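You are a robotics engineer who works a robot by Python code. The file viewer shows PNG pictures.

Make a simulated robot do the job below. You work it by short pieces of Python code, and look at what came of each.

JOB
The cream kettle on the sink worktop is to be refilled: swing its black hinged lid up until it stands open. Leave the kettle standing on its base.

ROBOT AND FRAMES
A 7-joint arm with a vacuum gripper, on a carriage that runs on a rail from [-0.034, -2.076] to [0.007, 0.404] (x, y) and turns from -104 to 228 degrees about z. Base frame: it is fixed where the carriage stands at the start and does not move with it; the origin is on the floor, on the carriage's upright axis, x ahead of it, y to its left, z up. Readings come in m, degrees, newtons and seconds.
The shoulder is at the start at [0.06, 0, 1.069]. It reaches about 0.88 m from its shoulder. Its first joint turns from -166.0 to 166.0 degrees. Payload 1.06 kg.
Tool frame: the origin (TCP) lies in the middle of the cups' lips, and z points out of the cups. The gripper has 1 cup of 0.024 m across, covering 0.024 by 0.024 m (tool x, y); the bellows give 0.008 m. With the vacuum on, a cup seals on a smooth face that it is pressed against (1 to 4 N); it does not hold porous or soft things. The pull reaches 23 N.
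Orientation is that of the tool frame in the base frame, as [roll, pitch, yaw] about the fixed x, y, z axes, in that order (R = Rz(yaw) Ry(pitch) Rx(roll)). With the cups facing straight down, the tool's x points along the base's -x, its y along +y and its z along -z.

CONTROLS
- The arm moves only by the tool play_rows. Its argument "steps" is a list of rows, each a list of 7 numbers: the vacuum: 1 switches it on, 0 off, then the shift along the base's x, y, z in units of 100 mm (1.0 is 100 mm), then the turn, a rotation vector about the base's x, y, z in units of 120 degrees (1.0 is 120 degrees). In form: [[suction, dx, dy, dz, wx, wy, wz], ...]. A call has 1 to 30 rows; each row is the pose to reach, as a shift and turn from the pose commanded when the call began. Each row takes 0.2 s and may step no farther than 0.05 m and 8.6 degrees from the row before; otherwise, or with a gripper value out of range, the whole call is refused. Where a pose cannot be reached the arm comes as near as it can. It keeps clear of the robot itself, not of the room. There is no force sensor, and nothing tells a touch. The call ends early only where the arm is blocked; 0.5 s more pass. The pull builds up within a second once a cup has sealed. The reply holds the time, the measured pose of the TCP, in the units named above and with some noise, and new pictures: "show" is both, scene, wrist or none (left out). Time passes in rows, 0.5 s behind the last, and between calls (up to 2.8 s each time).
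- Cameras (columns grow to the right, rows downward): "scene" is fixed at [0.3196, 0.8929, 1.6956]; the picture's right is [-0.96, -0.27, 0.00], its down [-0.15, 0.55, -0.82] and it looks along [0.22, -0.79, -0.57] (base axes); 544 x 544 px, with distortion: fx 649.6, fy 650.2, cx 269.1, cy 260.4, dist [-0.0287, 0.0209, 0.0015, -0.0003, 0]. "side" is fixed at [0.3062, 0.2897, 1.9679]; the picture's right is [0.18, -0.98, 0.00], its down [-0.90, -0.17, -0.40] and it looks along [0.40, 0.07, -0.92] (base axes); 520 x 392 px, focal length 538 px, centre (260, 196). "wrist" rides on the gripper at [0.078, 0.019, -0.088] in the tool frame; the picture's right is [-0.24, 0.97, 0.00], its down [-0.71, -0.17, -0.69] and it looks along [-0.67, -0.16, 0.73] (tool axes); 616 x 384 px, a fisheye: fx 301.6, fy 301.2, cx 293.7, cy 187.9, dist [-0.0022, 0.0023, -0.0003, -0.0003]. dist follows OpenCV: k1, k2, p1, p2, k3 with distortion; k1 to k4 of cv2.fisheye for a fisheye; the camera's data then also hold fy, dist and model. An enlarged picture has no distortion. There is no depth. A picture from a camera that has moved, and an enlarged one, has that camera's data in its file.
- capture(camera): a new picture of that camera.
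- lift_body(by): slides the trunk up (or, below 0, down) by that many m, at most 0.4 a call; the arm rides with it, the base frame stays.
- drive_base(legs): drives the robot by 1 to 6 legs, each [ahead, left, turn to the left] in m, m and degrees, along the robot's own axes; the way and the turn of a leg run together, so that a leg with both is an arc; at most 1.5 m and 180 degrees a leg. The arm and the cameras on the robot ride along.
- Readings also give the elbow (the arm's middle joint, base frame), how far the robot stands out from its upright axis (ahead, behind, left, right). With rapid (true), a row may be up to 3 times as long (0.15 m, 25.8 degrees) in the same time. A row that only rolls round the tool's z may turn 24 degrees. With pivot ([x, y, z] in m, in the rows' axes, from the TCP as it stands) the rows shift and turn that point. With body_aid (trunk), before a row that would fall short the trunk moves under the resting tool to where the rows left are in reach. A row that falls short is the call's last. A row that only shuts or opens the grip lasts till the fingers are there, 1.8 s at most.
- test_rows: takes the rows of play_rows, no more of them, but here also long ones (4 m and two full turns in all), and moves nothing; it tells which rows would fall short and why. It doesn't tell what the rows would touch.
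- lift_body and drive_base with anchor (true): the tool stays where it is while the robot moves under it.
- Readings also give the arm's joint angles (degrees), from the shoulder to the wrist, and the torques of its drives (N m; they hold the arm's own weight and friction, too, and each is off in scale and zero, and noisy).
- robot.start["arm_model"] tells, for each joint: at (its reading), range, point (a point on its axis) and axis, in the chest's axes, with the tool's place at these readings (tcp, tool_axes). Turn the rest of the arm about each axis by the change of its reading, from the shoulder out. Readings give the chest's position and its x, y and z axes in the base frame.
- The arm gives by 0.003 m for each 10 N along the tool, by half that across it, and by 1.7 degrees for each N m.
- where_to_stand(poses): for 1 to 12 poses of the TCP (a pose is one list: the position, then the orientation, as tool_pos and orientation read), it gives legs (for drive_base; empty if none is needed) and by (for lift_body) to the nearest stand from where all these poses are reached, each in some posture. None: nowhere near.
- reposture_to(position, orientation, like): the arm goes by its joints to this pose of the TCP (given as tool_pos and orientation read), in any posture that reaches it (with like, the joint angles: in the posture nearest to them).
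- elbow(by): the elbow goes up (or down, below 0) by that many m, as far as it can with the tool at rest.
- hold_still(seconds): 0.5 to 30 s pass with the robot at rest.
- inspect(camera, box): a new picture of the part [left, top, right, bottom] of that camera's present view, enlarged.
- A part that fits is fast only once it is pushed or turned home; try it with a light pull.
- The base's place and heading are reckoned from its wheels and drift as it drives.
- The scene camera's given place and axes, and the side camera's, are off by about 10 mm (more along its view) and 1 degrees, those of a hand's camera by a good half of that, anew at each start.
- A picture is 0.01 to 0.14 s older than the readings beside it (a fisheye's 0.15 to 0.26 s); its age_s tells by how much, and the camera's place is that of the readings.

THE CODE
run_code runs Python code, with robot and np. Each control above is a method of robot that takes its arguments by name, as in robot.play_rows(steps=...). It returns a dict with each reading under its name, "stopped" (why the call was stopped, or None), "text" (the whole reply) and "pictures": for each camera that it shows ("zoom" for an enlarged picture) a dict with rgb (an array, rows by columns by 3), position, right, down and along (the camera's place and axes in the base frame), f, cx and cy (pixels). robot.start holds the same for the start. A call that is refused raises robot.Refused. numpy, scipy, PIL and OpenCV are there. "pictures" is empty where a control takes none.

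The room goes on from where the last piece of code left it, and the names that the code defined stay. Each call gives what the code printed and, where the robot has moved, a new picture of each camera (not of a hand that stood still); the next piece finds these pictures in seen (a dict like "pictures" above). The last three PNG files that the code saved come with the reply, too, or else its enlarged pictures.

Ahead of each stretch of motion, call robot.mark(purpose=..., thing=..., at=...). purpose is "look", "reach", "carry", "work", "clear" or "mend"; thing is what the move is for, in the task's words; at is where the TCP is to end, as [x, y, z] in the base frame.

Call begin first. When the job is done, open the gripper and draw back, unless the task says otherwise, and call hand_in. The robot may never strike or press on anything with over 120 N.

Request:
begin()

```text
The code runs in /workdir/runs/start0.
time: 0.0
tool_pos: [0.2678, 0.2793, 1.3824]
orientation: [179.9, 0.0, -179.9]
joint angles: [-48.7, 2.0, 4.9, 62.7, -0.2, 115.2, 53.5]
joint torques: [-0.02, -6.87, 0.09, -6.2, 0.15, 0.12, -0.13]
elbow: [0.0875, 0.0362, 1.3984]
trunk travel left (down, up): [-0.476, 0.114]
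robot x, y, heading: [-0.0037, 0.0029, 0.0]
stands out: [0.321, 0.223, 0.616, 2.287]
chest position: [-0.0006, -0.0002, 1.0687]
chest axes: [[1.0, 0.0, 0.0], [0.0, 1.0, 0.0], [0.0, 0.0, 1.0]]
at 0 s; pictures: scene, wrist, side
```

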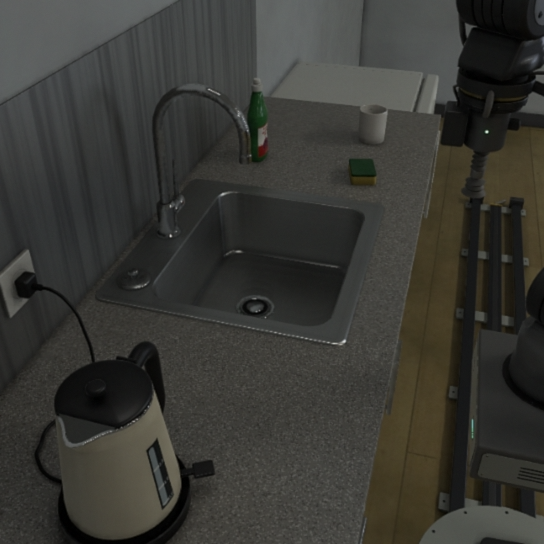

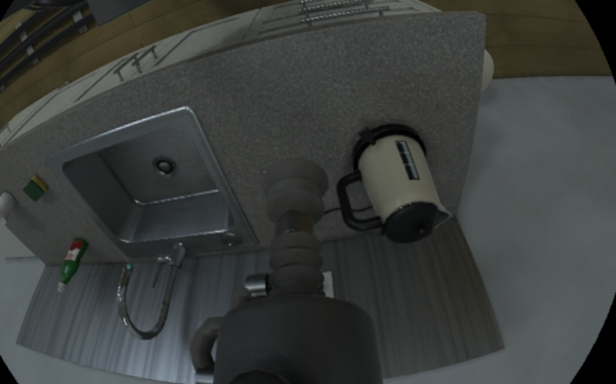

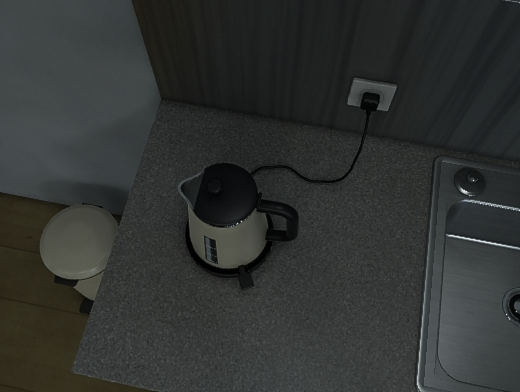

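```python
import json
from PIL import Image
print(robot.start.keys())
print(robot.start['text'])
print(robot.start['arm_model'])
for k,v in robot.start['pictures'].items():
    print(k,{a:b for a,b in v.items() if a!='rgb'})
z1=robot.inspect(camera='scene',box=[30,320,230,520])
z2=robot.inspect(camera='side',box=[170,150,310,290])
z3=robot.inspect(camera='wrist',box=[330,120,470,260])
for z in (z1,z2,z3):
    print(z['text'])
    print({a:(b if a!='rgb' else b.shape) for a,b in z['pictures']['zoom'].items()})
```

```text
dict_keys(['stopped', 'text', 'time', 'tool_pos', 'orientation', 'joint angles', 'joint torques', 'elbow', 'trunk travel left (down, up)', 'robot x, y, heading', 'stands out', 'chest position', 'chest axes', 'pictures', 'arm_model'])
time: 0.0
tool_pos: [0.2678, 0.2793, 1.3824]
orientation: [179.9, 0.0, -179.9]
joint angles: [-48.7, 2.0, 4.9, 62.7, -0.2, 115.2, 53.5]
joint torques: [-0.02, -6.87, 0.09, -6.2, 0.15, 0.12, -0.13]
elbow: [0.0875, 0.0362, 1.3984]
trunk travel left (down, up): [-0.476, 0.114]
robot x, y, heading: [-0.0037, 0.0029, 0.0]
stands out: [0.321, 0.223, 0.616, 2.287]
chest position: [-0.0006, -0.0002, 1.0687]
chest axes: [[1.0, 0.0, 0.0], [0.0, 1.0, 0.0], [0.0, 0.0, 1.0]]
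{'at': [-48.75, 1.98, 4.85, 62.72, -0.21, 115.16, 53.46], 'range': [[-164.0, 164.0], [-84.0, 118.0], [-147.0, 147.0], [2.0, 147.0], [-164.0, 164.0], [-115.0, 115.0], [-172.0, 172.0]], 'point': [[0.06, 0.0, -0.1637], [0.06, 0.0, 0.0], [0.0623, 0.0026, 0.0994], [0.0895, 0.0384, 0.3299], [0.14, 0.1065, 0.4109], [0.267, 0.2783, 0.5119], [0.2672, 0.2784, 0.4419]], 'axis': [[0.0, 0.0, -1.0], [-0.7518, 0.6593, 0.0], [0.0228, 0.026, 0.9994], [-0.8049, 0.5934, 0.0029], [0.5375, 0.7269, 0.4275], [-0.804, 0.5947, -0.0004], [0.0018, 0.0018, -1.0]], 'slides': [False, False, False, False, False, False, False], 'tcp': [0.2674, 0.2787, 0.3139], 'tool_axes': [[-1.0, -0.0009, -0.0018], [-0.0009, 1.0, 0.0018], [0.0018, 0.0018, -1.0]]}
scene {'position': array([0.3196, 0.8929, 1.6956]), 'right': array([-0.9629, -0.2699,  0.    ]), 'down': array([-0.1529,  0.5456, -0.824 ]), 'along': array([ 0.2224, -0.7934, -0.5666]), 'f': 649.6, 'cx': 269.1, 'cy': 260.4, 'fy': 650.2, 'dist': array([-0.0287,  0.0209,  0.0015, -0.0003,  0.    ]), 'model': 'radial', 'age_s': 0.117}
wrist {'position': array([0.1909, 0.2978, 1.4706]), 'right': array([0.2339, 0.9723, 0.0016]), 'down': array([ 0.7078, -0.1714,  0.6853]), 'along': array([ 0.6666, -0.1592, -0.7282]), 'f': 301.6, 'cx': 293.7, 'cy': 187.9, 'fy': 301.2, 'dist': array([-0.0022,  0.0023, -0.0003, -0.0003]), 'model': 'fisheye', 'age_s': 0.185}
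side {'position': array([0.3062, 0.2897, 1.9679]), 'right': array([ 0.1834, -0.983 ,  0.    ]), 'down': array([-0.8998, -0.1679, -0.4027]), 'along': array([ 0.3959,  0.0739, -0.9153]), 'f': 538.5, 'cx': 260.0, 'cy': 196.0, 'age_s': 0.072}
2.70 times; it has an f, cx and cy of its own
{'position': array([0.3196, 0.8929, 1.6956]), 'right': array([-0.9629, -0.2699,  0.    ]), 'down': array([-0.1529,  0.5456, -0.824 ]), 'along': array([ 0.2224, -0.7934, -0.5666]), 'f': 1755.8, 'cx': 649.5, 'cy': -160.6, 'age_s': 0.117, 'rgb': (544, 544, 3)}
2.80 times; it has an f, cx and cy of its own
{'position': array([0.3062, 0.2897, 1.9679]), 'right': array([ 0.1834, -0.983 ,  0.    ]), 'down': array([-0.8998, -0.1679, -0.4027]), 'along': array([ 0.3959,  0.0739, -0.9153]), 'f': 1507.8, 'cx': 316.0, 'cy': 128.8, 'age_s': 0.072, 'rgb': (392, 520, 3)}
3.67 times; it has an f, cx and cy of its own
{'position': array([0.1909, 0.2978, 1.4706]), 'right': array([0.2339, 0.9723, 0.0016]), 'down': array([ 0.7078, -0.1714,  0.6853]), 'along': array([ 0.6666, -0.1592, -0.7282]), 'f': 1107.5, 'cx': -134.3, 'cy': 298.4, 'age_s': 0.185, 'rgb': (616, 616, 3)}
at 0 s; pictures: 002_zoom.png, 003_zoom.png, 004_zoom.png
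```

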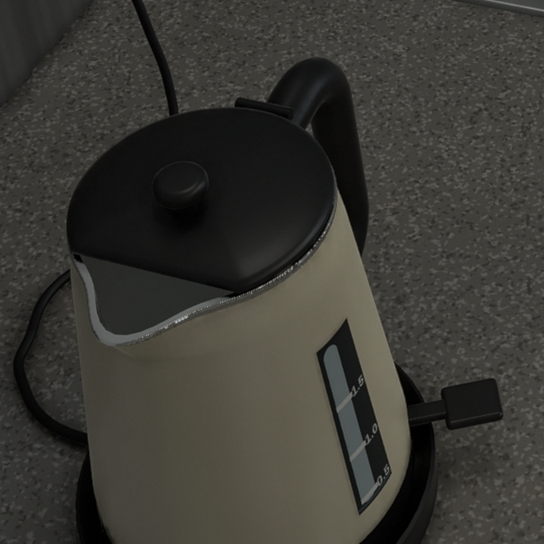

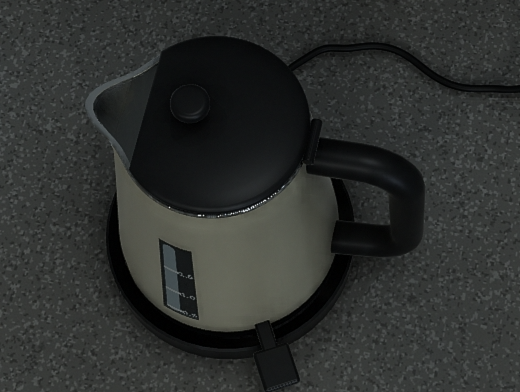

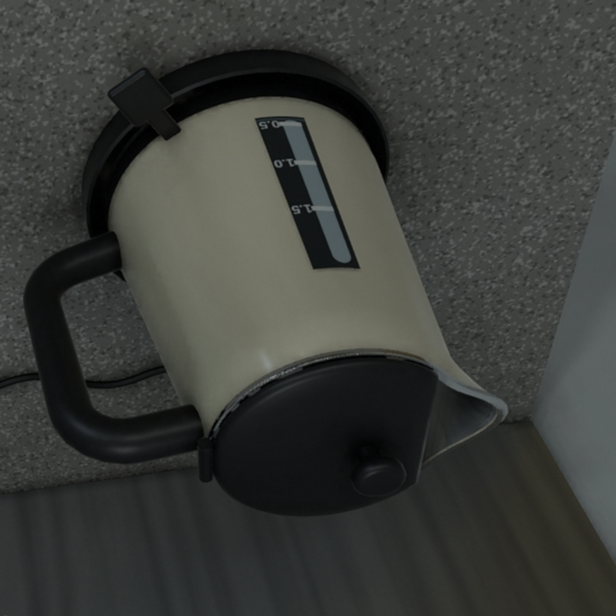

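```python
import cv2
def bright(rgb,g=0.5,scale=1):
    a=(np.clip(rgb/255.,0,1)**g*255).astype(np.uint8)
    if scale!=1: a=cv2.resize(a,None,fx=scale,fy=scale,interpolation=cv2.INTER_CUBIC)
    return a
Z={}
Z['scene']=robot.inspect(camera='scene',box=[48,335,168,455])['pictures']['zoom']
Z['side']=robot.inspect(camera='side',box=[175,155,280,235])['pictures']['zoom']
Z['wrist']=robot.inspect(camera='wrist',box=[365,175,460,260])['pictures']['zoom']
for k,v in Z.items():
    print(k,{a:(b if a!='rgb' else b.shape) for a,b in v.items()})
    Image.fromarray(bright(v['rgb'],0.5,2)).save(f'z_{k}.png')
```

```text
scene {'position': array([0.3196, 0.8929, 1.6956]), 'right': array([-0.9629, -0.2699,  0.    ]), 'down': array([-0.1529,  0.5456, -0.824 ]), 'along': array([ 0.2224, -0.7934, -0.5666]), 'f': 2926.3, 'cx': 999.5, 'cy': -335.1, 'age_s': 0.117, 'rgb': (544, 544, 3)}
side {'position': array([0.3062, 0.2897, 1.9679]), 'right': array([ 0.1834, -0.983 ,  0.    ]), 'down': array([-0.8998, -0.1679, -0.4027]), 'along': array([ 0.3959,  0.0739, -0.9153]), 'f': 2638.7, 'cx': 419.2, 'cy': 200.9, 'age_s': 0.072, 'rgb': (392, 520, 3)}
wrist {'position': array([0.1909, 0.2978, 1.4706]), 'right': array([0.2339, 0.9723, 0.0016]), 'down': array([ 0.7078, -0.1714,  0.6853]), 'along': array([ 0.6666, -0.1592, -0.7282]), 'f': 1586.6, 'cx': -382.9, 'cy': 128.9, 'age_s': 0.185, 'rgb': (616, 616, 3)}
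at 0 s; pictures: z_scene.png, z_side.png, z_wrist.png
```

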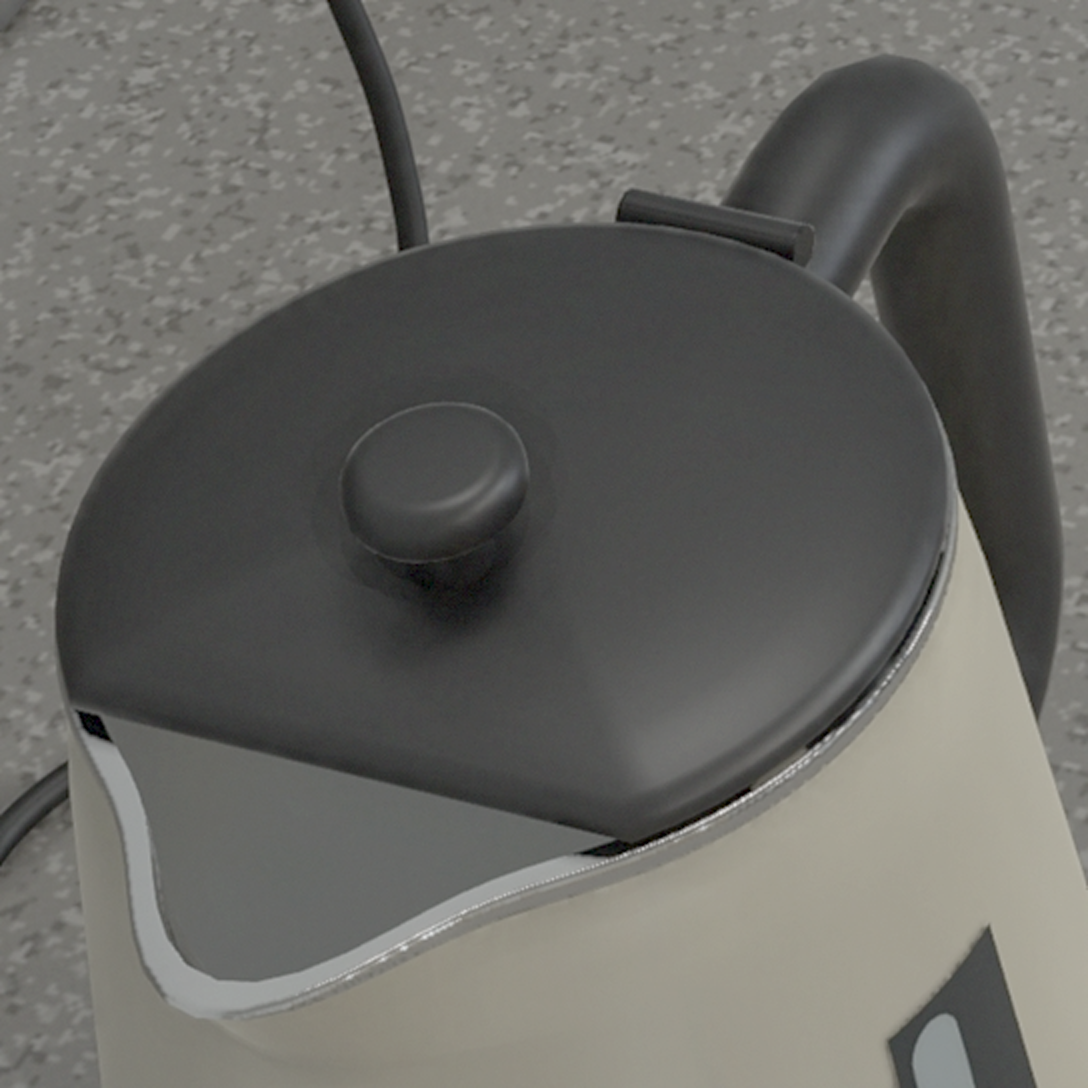

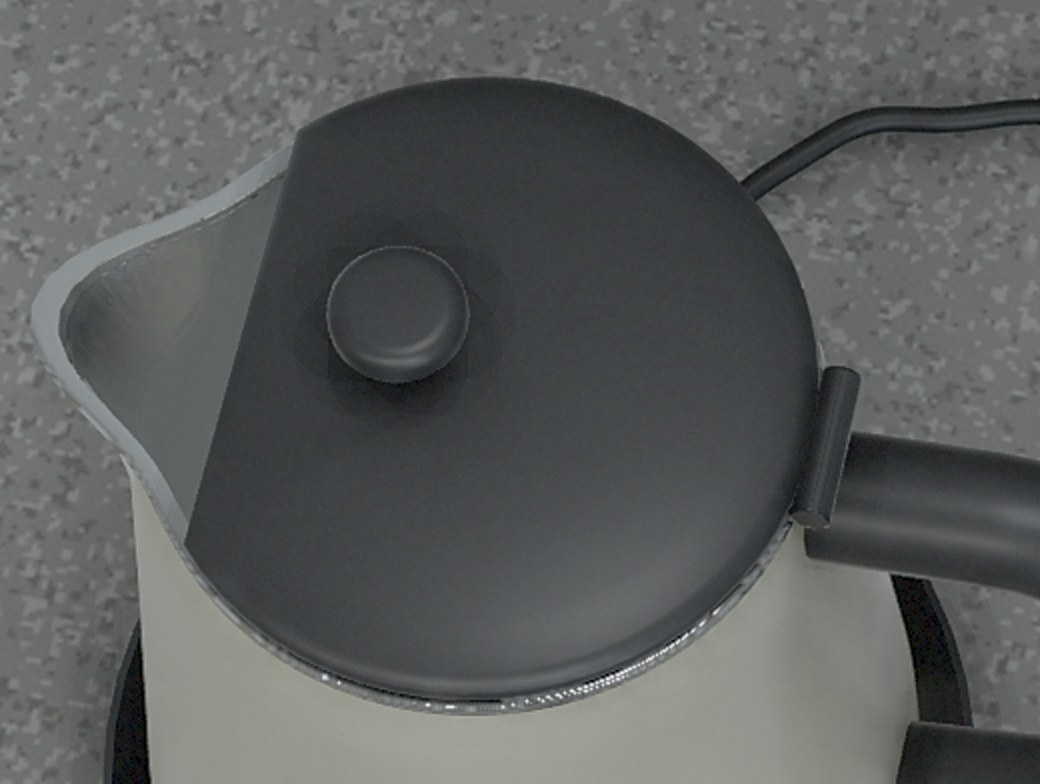

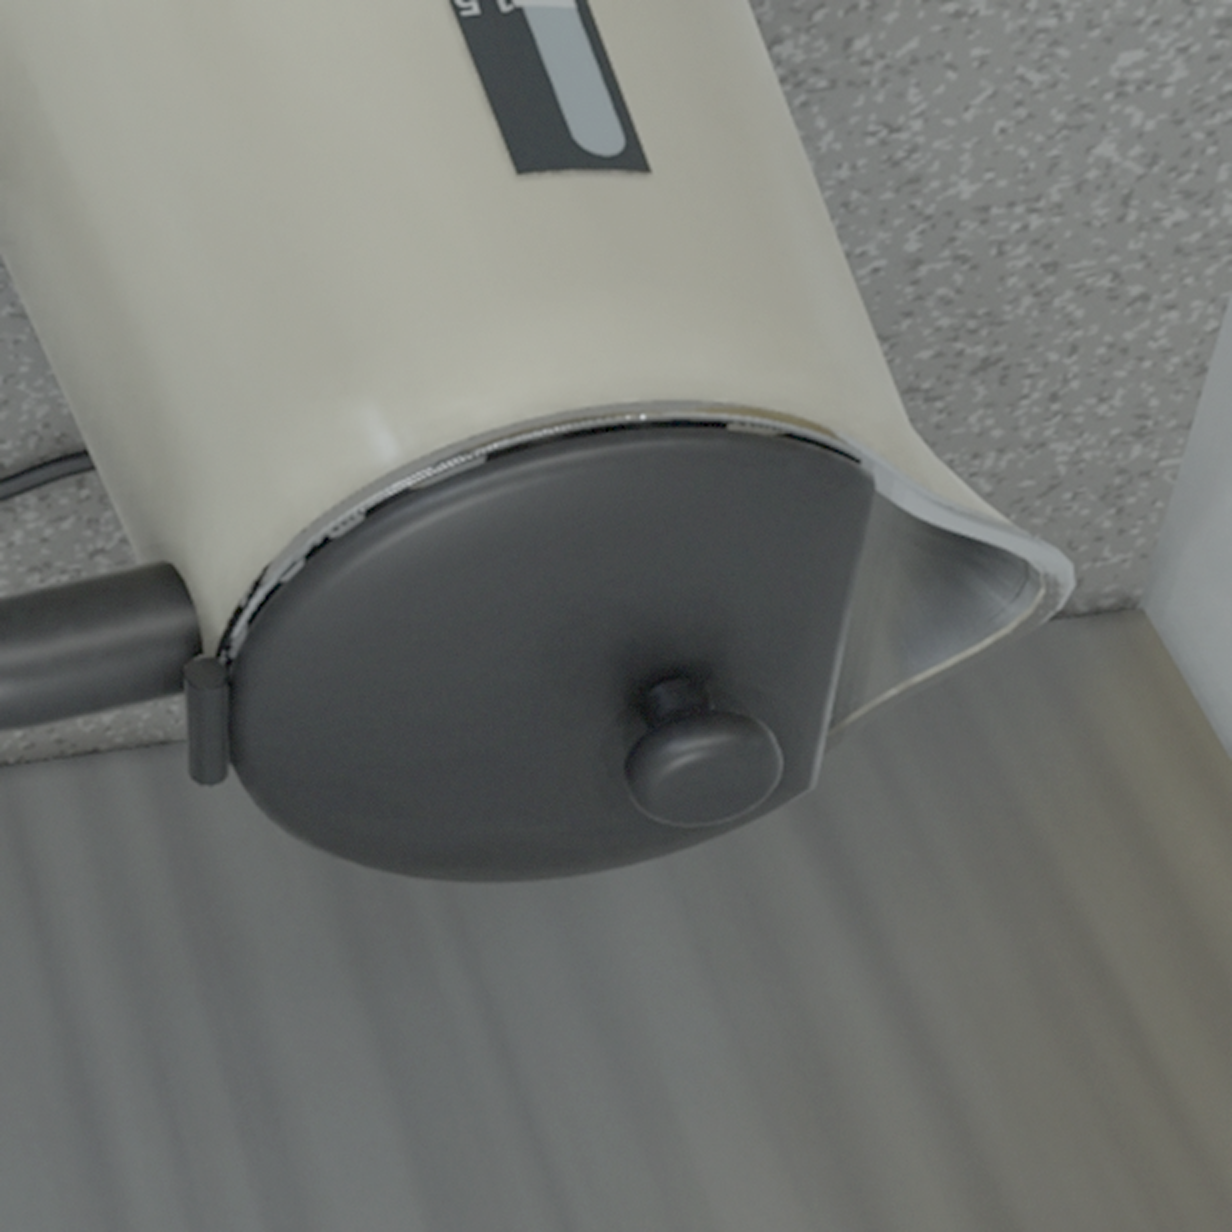

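```python
def ray(c,u,v):
    d=c['along']+c['right']*(u-c['cx'])/c['f']+c['down']*(v-c['cy'])/c['f']
    return np.array(c['position']),d/np.linalg.norm(d)
def proj(c,p):
    q=np.array(p)-c['position']
    z=q@c['along']
    return np.array([c['cx']+c['f']*(q@c['right'])/z,c['cy']+c['f']*(q@c['down'])/z])
def tri(rays):
    A=np.zeros((3,3));b=np.zeros(3)
    for o,d in rays:
        M=np.eye(3)-np.outer(d,d);A+=M;b+=M@o
    p=np.linalg.solve(A,b)
    return p,[np.round(1000*(np.eye(3)-np.outer(d,d))@(o-p),1) for o,d in rays]
F={'hn':[(803,243),(811,518),(205,672)],
'hf':[(628,206),(841,376),(209,772)],
'cn':[(630,841),(187,543),(872,470)],
'cf':[(75,711),(299,131),(815,788)],
'knob':[(435,480),(398,313),(704,768)],
'spout':[(190,1012),(32,315),(1074,580)]}
P={}
for n,uv in F.items():
    rays=[ray(Z[k],(u-0.5)/2,(v-0.5)/2) for k,(u,v) in zip(['scene','side','wrist'],uv)]
    p,r=tri(rays);P[n]=p
    print(n,p.round(4),r)
    for ij in [(0,1),(0,2),(1,2)]:
        print('   ',ij,tri([rays[i] for i in ij])[0].round(4))
g=robot.inspect(camera='scene',box=[424,90,544,210])['pictures']['zoom']
print(proj(g,robot.start['tool_pos']))
Image.fromarray(bright(g['rgb'],0.5,2)).save('g.png')
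g2=robot.inspect(camera='scene',box=[324,0,544,220])['pictures']['zoom']
Image.fromarray(bright(g2['rgb'],0.5,2)).save('g2.png')
Image.fromarray(bright(robot.start['pictures']['wrist']['rgb'],0.5,2)).save('w.png')
```

```text
hn [0.645  0.3589 1.1248] [array([-1.2, -1.6,  0.8]), array([ 3. , -0.4,  1.2]), array([-1.8,  2. , -2. ])]
    (0, 1) [0.6455 0.358  1.1268]
    (0, 2) [0.6417 0.3598 1.1262]
    (1, 2) [0.6518 0.3606 1.1164]
hf [0.6722 0.3587 1.1253] [array([-1.4, -1.4,  0.4]), array([ 2.9, -0.5,  1.2]), array([-1.5,  1.9, -1.7])]
    (0, 1) [0.6726 0.3578 1.1268]
    (0, 2) [0.6688 0.3596 1.1267]
    (1, 2) [0.6788 0.3603 1.1179]
cn [0.6194 0.4639 1.1251] [array([-1.3, -1.9,  0.8]), array([ 4.2, -0.8,  1.4]), array([-2.9,  2.7, -2.2])]
    (0, 1) [0.6205 0.4624 1.127 ]
    (0, 2) [0.6153 0.4646 1.1267]
    (1, 2) [0.6273 0.4681 1.1146]
cf [0.6995 0.4625 1.1263] [array([-2.9, -1.2, -1. ]), array([ 4.2, -0.9,  1.8]), array([-1.2,  2.2, -0.8])]
    (0, 1) [0.7006 0.461  1.1258]
    (0, 2) [0.6946 0.4634 1.128 ]
    (1, 2) [0.7071 0.4654 1.1197]
knob [0.6589 0.4336 1.1485] [array([-1.7, -1.6,  0.3]), array([ 3.6, -0.8,  1.4]), array([-1.9,  2.4, -1.7])]
    (0, 1) [0.6598 0.4322 1.1496]
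    (0, 2) [0.6549 0.4345 1.15  ]
    (1, 2) [0.6662 0.4365 1.1406]
spout [0.6586 0.5012 1.1229] [array([-0.2, -1.8,  1.1]), array([ 3. , -0.7,  1.1]), array([-2.8,  2.5, -2.2])]
    (0, 1) [0.6596 0.4998 1.125 ]
    (0, 2) [0.6555 0.5017 1.1241]
    (1, 2) [0.6651 0.5052 1.1141]
[264.78700869 462.59112912]
at 0 s; pictures: g.png, g2.png, w.png
```

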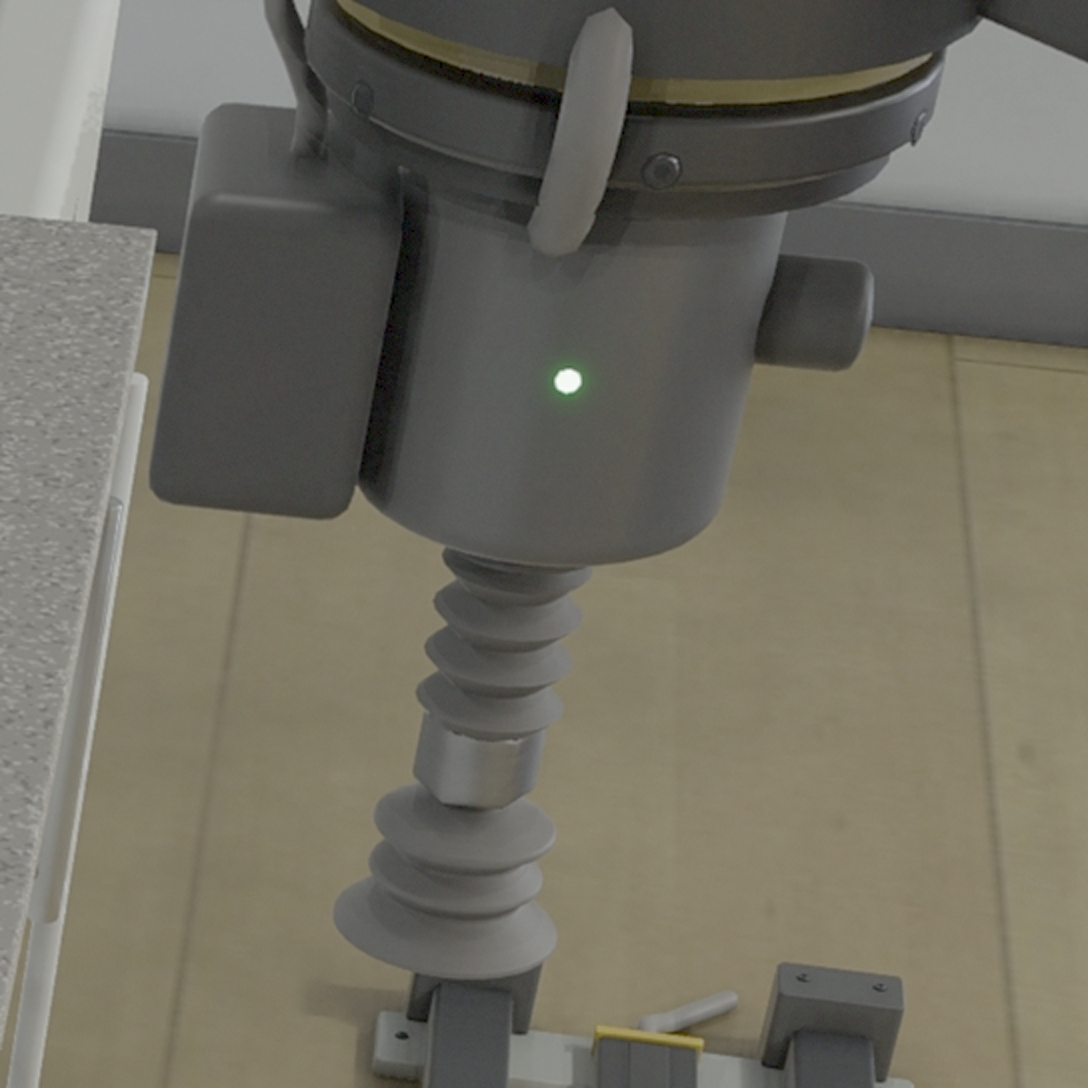

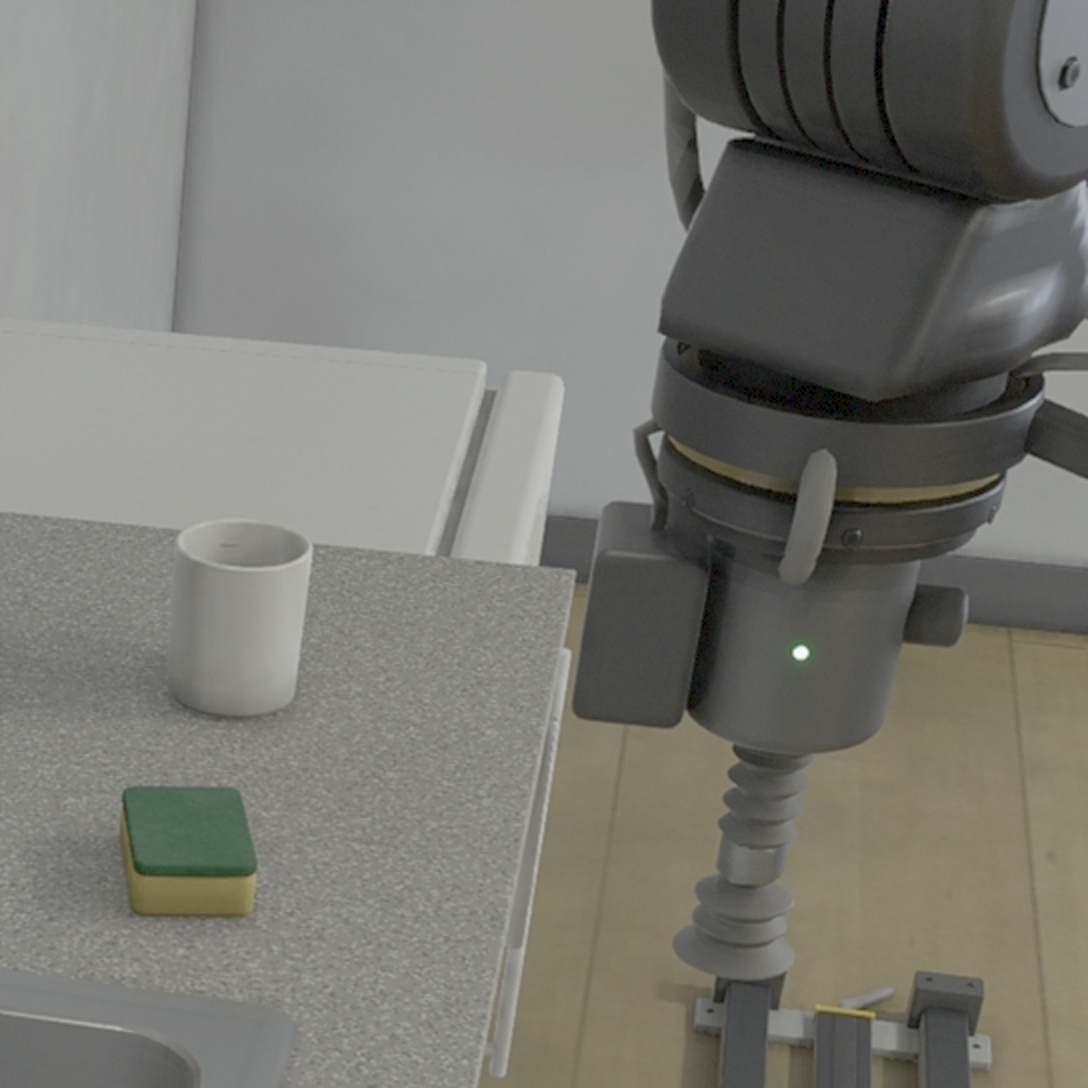

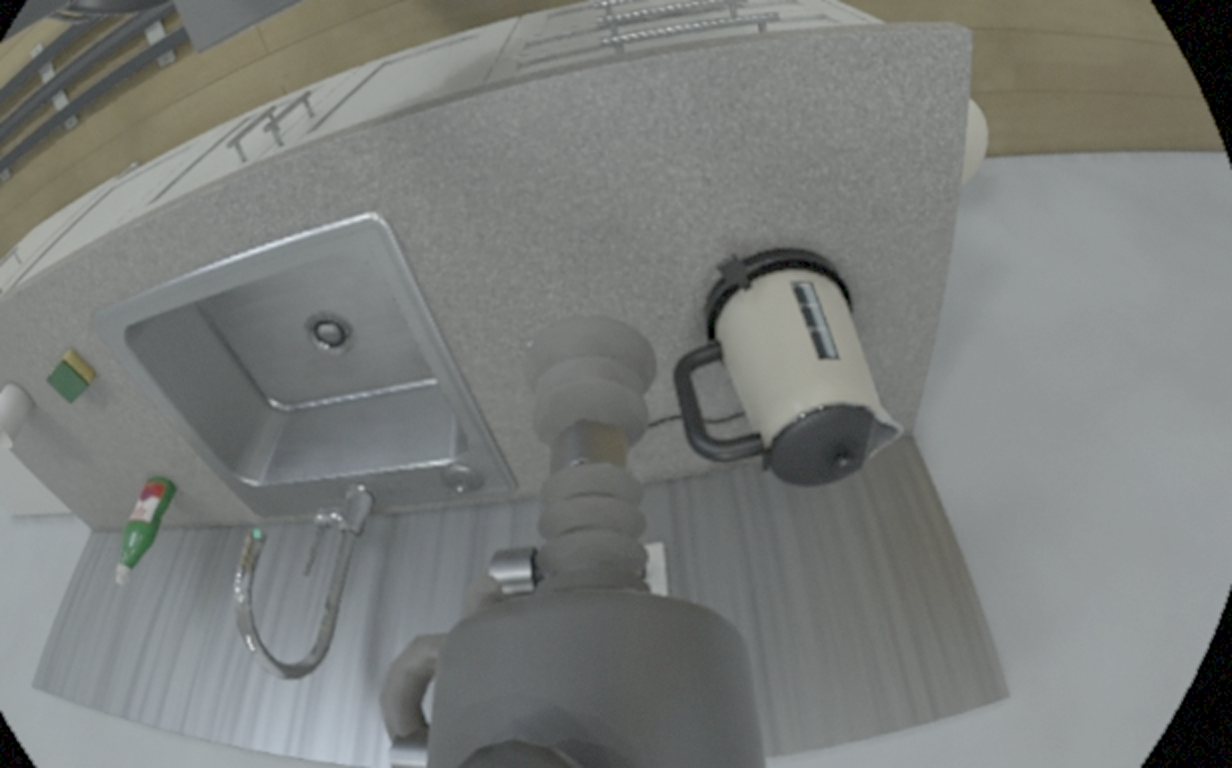

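```python
Z2={}
Z2['scene']=robot.inspect(camera='scene',box=[120,420,230,530])['pictures']['zoom']
Z2['side']=robot.inspect(camera='side',box=[180,225,280,300])['pictures']['zoom']
Z2['wrist']=robot.inspect(camera='wrist',box=[345,115,435,195])['pictures']['zoom']
for k,v in Z2.items():
    Image.fromarray(bright(v['rgb'],0.5,2)).save(f'z2_{k}.png')
```

```text
at 0 s; pictures: z2_scene.png, z2_side.png, z2_wrist.png
```

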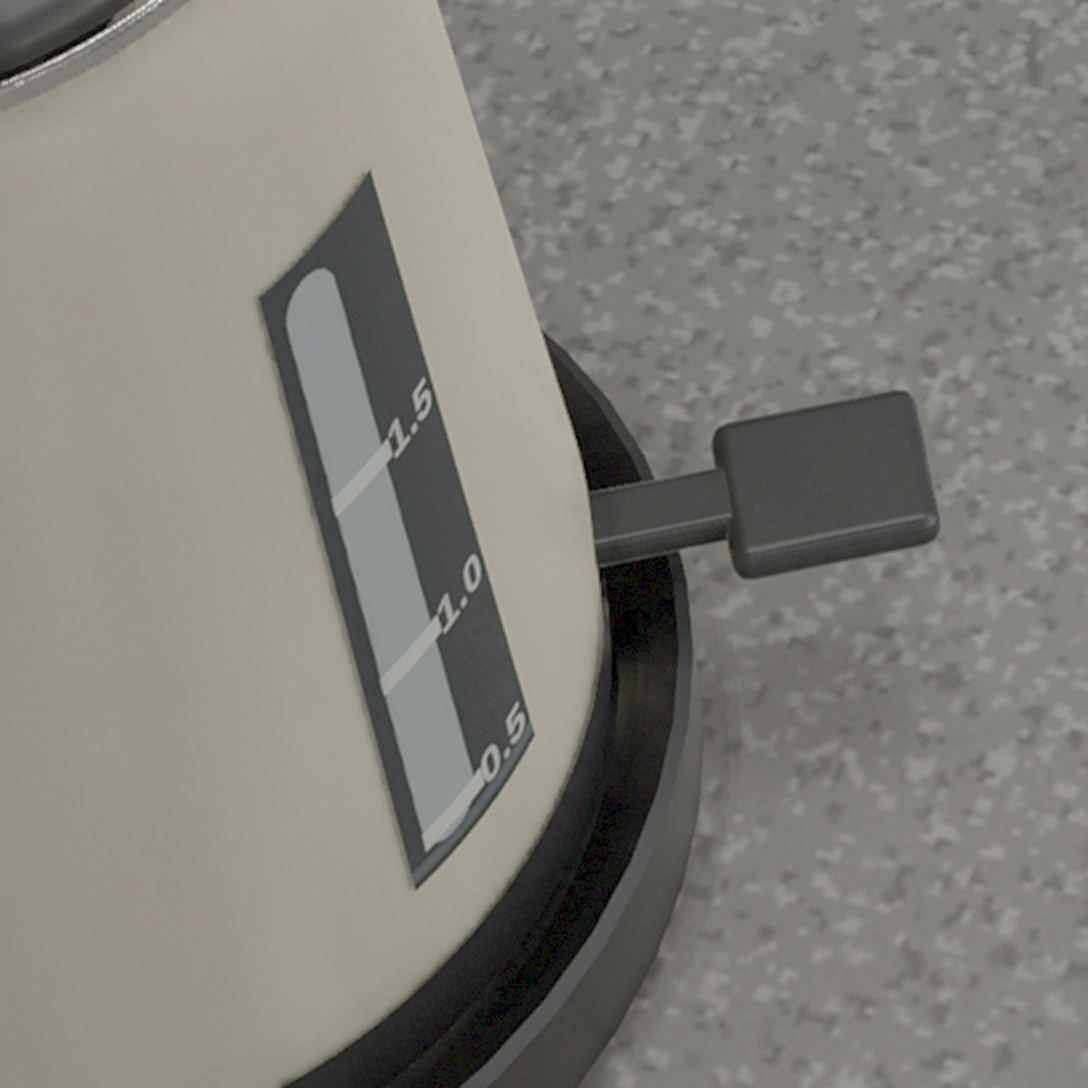

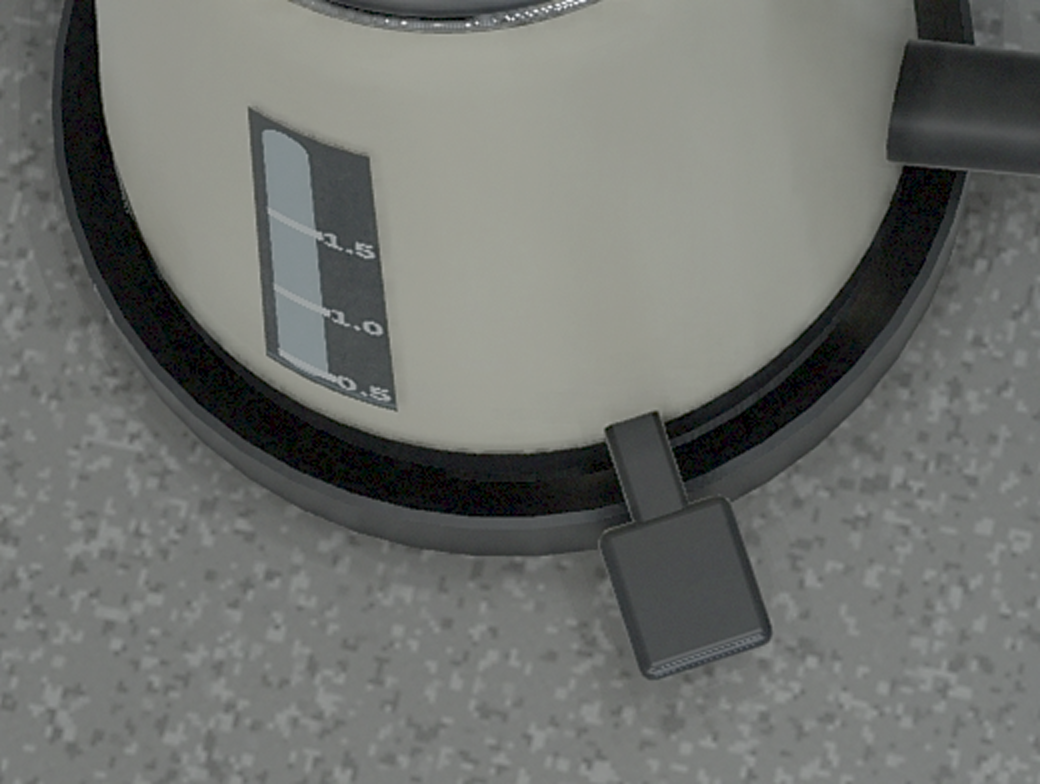

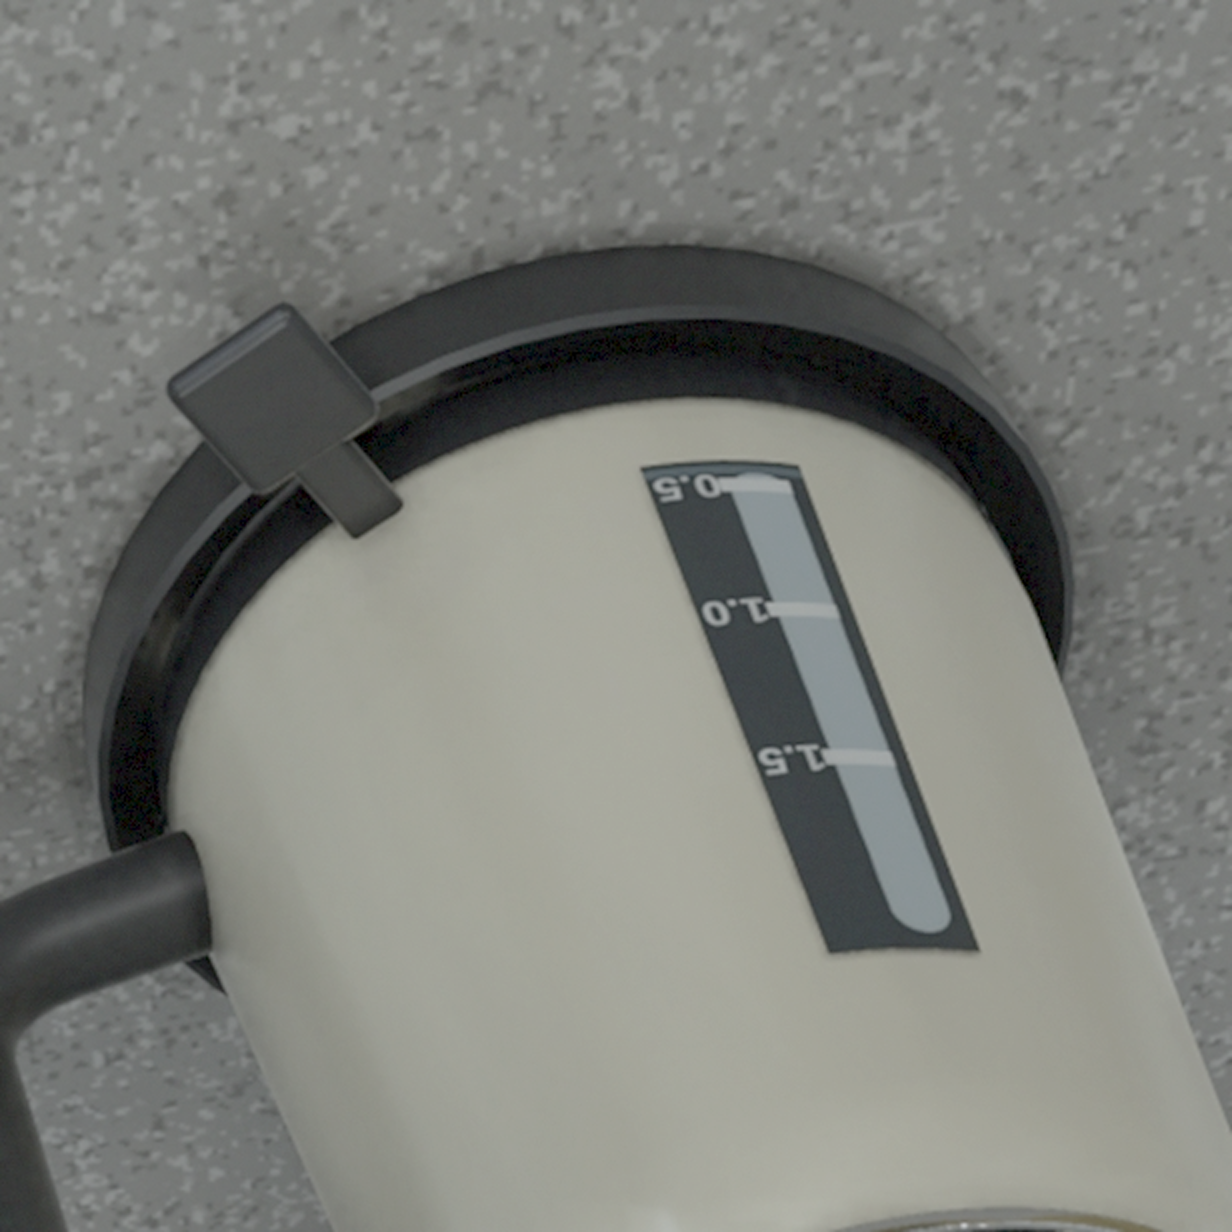

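```python
Z3={}
Z3['scene']=robot.inspect(camera='scene',box=[90,180,360,360])['pictures']['zoom']
Z3['side']=robot.inspect(camera='side',box=[340,60,520,392])['pictures']['zoom']
Z3['wrist']=robot.inspect(camera='wrist',box=[140,95,335,265])['pictures']['zoom']
for k,v in Z3.items():
    print(v['rgb'].shape)
    Image.fromarray(bright(v['rgb'],0.5,2)).save(f'z3_{k}.png')
```

```text
(544, 544, 3)
(392, 520, 3)
(616, 616, 3)
at 0 s; pictures: z3_scene.png, z3_side.png, z3_wrist.png
```

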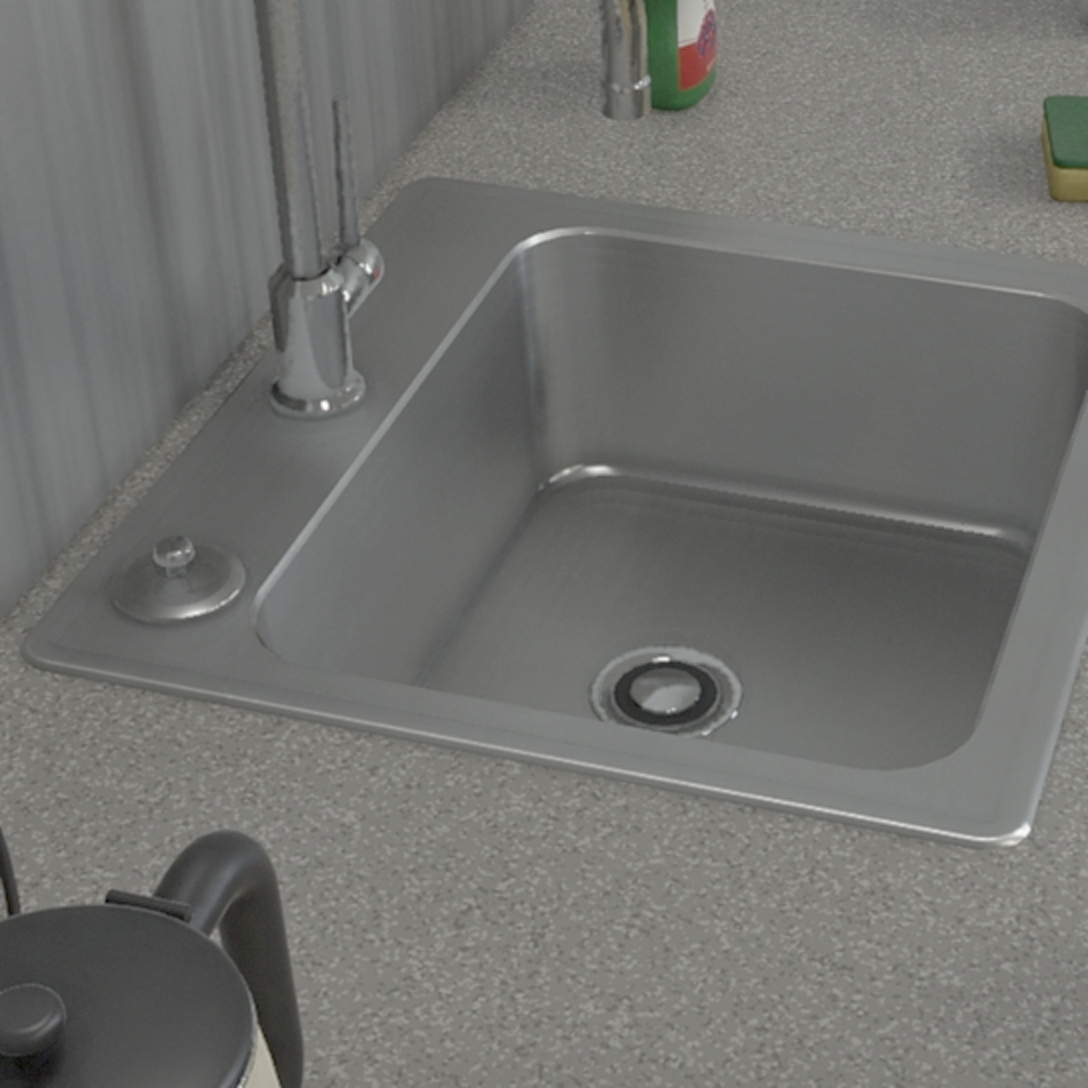

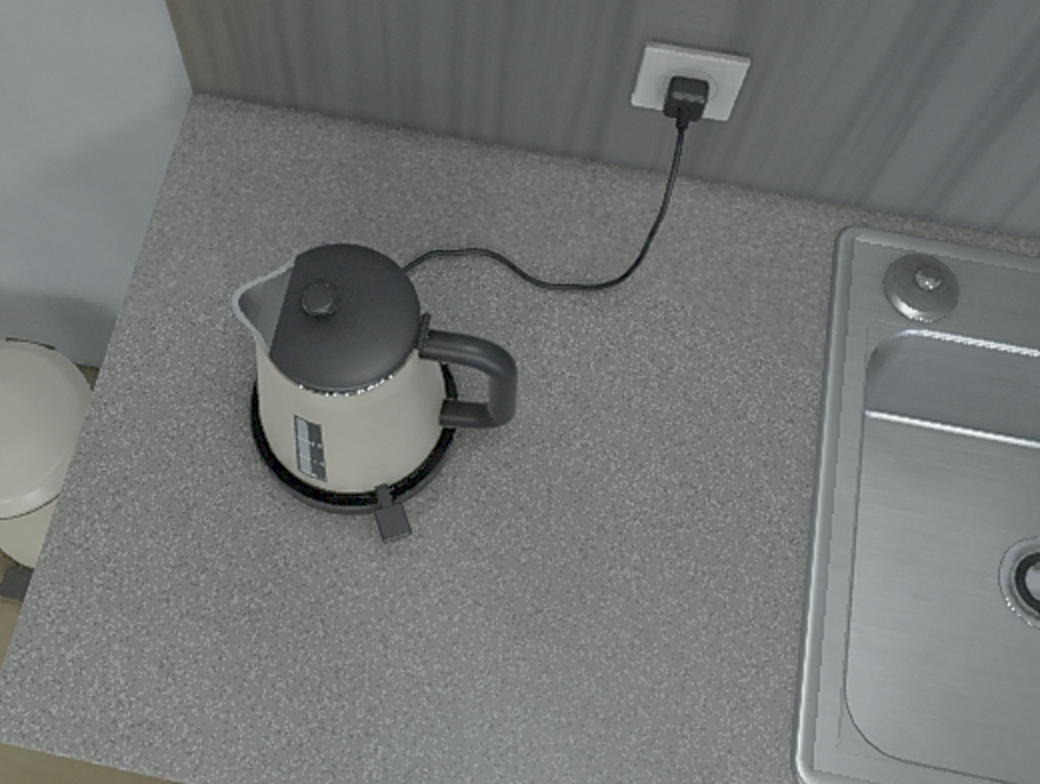

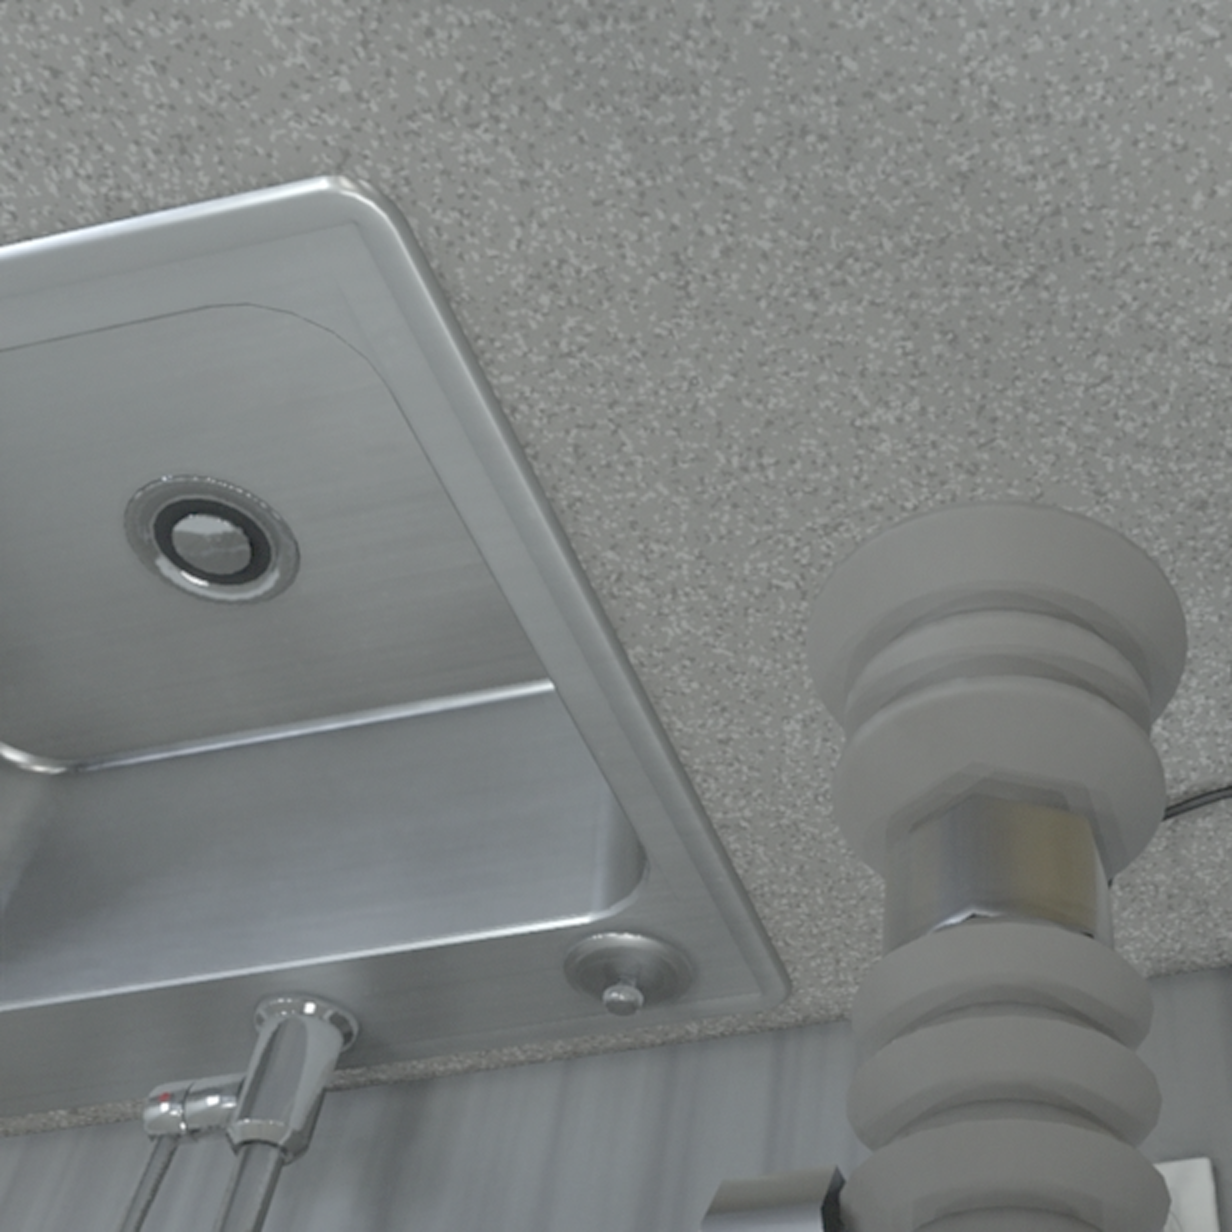

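```python
from scipy.optimize import least_squares
from scipy.spatial.transform import Rotation as Rot
CN=['scene','side','wrist']
obs=[]
def add(ZZ,n,uv,s=2.0):
    for k,p in zip(CN,uv):
        if p is not None: obs.append((k,ZZ[k],(p[0]-.5)/2,(p[1]-.5)/2,n,s/2))
for n,uv in F.items(): add(Z,n,uv,4 if n!='spout' else 12)
add(Z2,'g1',[(371,171),(370,157),(829,952)])
add(Z2,'g2',[(260,298),(248,106),(980,950)])
add(Z2,'g3',[(535,736),(397,410),(641,467)])
add(Z2,'g4',[(416,890),(268,356),(799,465)])
add(Z2,'sw',[(826,472),(686,581),(271,404)],6)
add(Z3,'plug',[(173,552),(928,278),(622,998)],2)
add(Z3,'drain',[(665,692),None,(212,541)],2)
add(Z3,'red',[(376,272),None,(165,1098)],3)
add(Z3,'sc1',[(1022,838),None,(366,187)],4)
add(Z3,'sc2',[(28,660),(843,232),(787,998)],4)
names=sorted(set(o[4] for o in obs))
def adj(c,x):
    R=Rot.from_rotvec(x[3:6]).as_matrix()
    d=dict(c);d['position']=c['position']+x[:3]
    for a in('right','down','along'): d[a]=R@c[a]
    return d
tcp0=np.array(robot.start['tool_pos'])
known=[('scene',g,(445-.5)/2,(926-.5)/2,tcp0,3.)]
def res(x):
    r=[]
    cx={k:x[6*i:6*i+6] for i,k in enumerate(CN)}
    pts={n:x[18+3*i:21+3*i] for i,n in enumerate(names)}
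    for k,c,u,v,n,s in obs: r+=list((proj(adj(c,cx[k]),pts[n])-[u,v])/s)
    for k,c,u,v,p,s in known: r+=list((proj(adj(c,cx[k]),p)-[u,v])/s)
    # cup in wrist picture
    r+=list((proj(adj(Z3['wrist'],cx['wrist']),tcp0)-[996/2,640/2])/np.array([4,8]))
    for k in CN:
        sc=0.6 if k=='wrist' else 1
        r+=list(cx[k][:3]/(0.007*sc))+list(cx[k][3:]/np.radians(0.6*sc))
    r+=[(pts['hn'][2]-pts['hf'][2])/0.0005,(pts['cn'][2]-pts['cf'][2])/0.0005,(pts['sc1'][2]-pts['sc2'][2])/0.002,(pts['g1'][2]-pts['g2'][2])/0.0005]
    return np.array(r)
x0=np.concatenate([np.zeros(18)]+[tri([ray(o[1],o[2],o[3]) for o in obs if o[4]==n])[0] for n in names])
print(proj(Z3['wrist'],tcp0)*2)
s=least_squares(res,x0,x_scale=0.01)
print(s.cost,np.round(s.fun,1))
CX={k:s.x[6*i:6*i+6] for i,k in enumerate(CN)}
for k in CN: print(k,(CX[k][:3]*1000).round(1),np.degrees(CX[k][3:]).round(2))
cov=np.linalg.inv(s.jac.T@s.jac)
for i,n in enumerate(names):
    P[n]=s.x[18+3*i:21+3*i];print(n,P[n].round(4),(np.sqrt(np.diag(cov))[18+3*i:21+3*i]*1000).round(1))
```

```text
[986.76015137 628.29453091]
14.938756581546912 [ 0.3  0.4  0.   0.   0.   0.7  0.3  0.4  0.1 -0.3 -0.1  0.2 -0.2 -0.1
 -0.4  0.8 -0.1  0.8 -1.4 -1.5 -0.4  0.7 -0.1 -2.4 -0.   0.2 -0.   0.2
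 -0.1  0.3  0.6  0.5  0.2 -0.7  0.1  0.4  0.  -0.2 -0.3 -0.2 -0.1 -0.3
  0.2  0.2  0.4 -0.2  0.2  0.1 -0.   0.1  0.1  0.2  0.1  0.1  0.5  0.3
 -0.1 -0.5 -0.2  0.3 -0.   0.1  0.3  0.3  0.2  0.3  0.   0.2  0.4  0.3
  0.2  0.2  0.1  0.1 -0.   0.1 -0.1 -0.5  0.1 -0.4 -1.3  0.3 -0.5 -0.8
  0.3 -1.1 -0.7 -0.   0.5 -0.1 -0.2 -0.   0.  -0.4 -0.9  1.   0.9  0.2
 -0.1 -0.4 -0.6  0.3 -0.9 -0.3  0.2 -0.1  1.  -0.4 -1.3  0.  -0.1 -0.3
 -0.1 -0.3  0.7 -0. ]
scene [-6.2  6.8  6.2] [ 0.09 -0.06 -0.25]
side [-4.4  2.3 -6.3] [-0.17  0.13 -0.05]
wrist [ 4.1 -1.5 -5.4] [ 0.   -0.03 -0.1 ]
cf [0.6955 0.4605 1.1234] [4.  2.8 3.3]
cn [0.6151 0.4618 1.1232] [3.4 2.5 3.2]
drain [ 0.6684 -0.2561  0.735 ] [ 6.9 10.4 11.4]
g1 [0.5887 0.422  1.0701] [3.2 2.4 3.5]
g2 [0.5938 0.4439 1.0701] [3.3 2.5 3.5]
g3 [0.5766 0.4222 0.9607] [3.4 2.7 4.4]
g4 [0.5826 0.4481 0.9606] [3.5 2.8 4.5]
hf [0.6667 0.3571 1.1246] [3.7 2.5 3.2]
hn [0.6394 0.3574 1.1246] [3.5 2.4 3.2]
knob [0.6544 0.4315 1.1467] [3.6 2.5 3.1]
plug [ 0.869  -0.0644  0.9312] [6.9 6.  6.7]
red [ 0.855  -0.3123  0.9617] [ 8.7 10.6  8.3]
sc1 [0.4207 0.0176 0.9144] [3.1 4.9 6.7]
sc2 [0.9126 0.0115 0.9131] [7.6 5.8 6.8]
spout [0.6557 0.499  1.1199] [4.  3.  3.8]
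sw [0.5572 0.364  0.9497] [3.4 2.6 4.7]
at 0 s; pictures: none, as the robot has not moved
```

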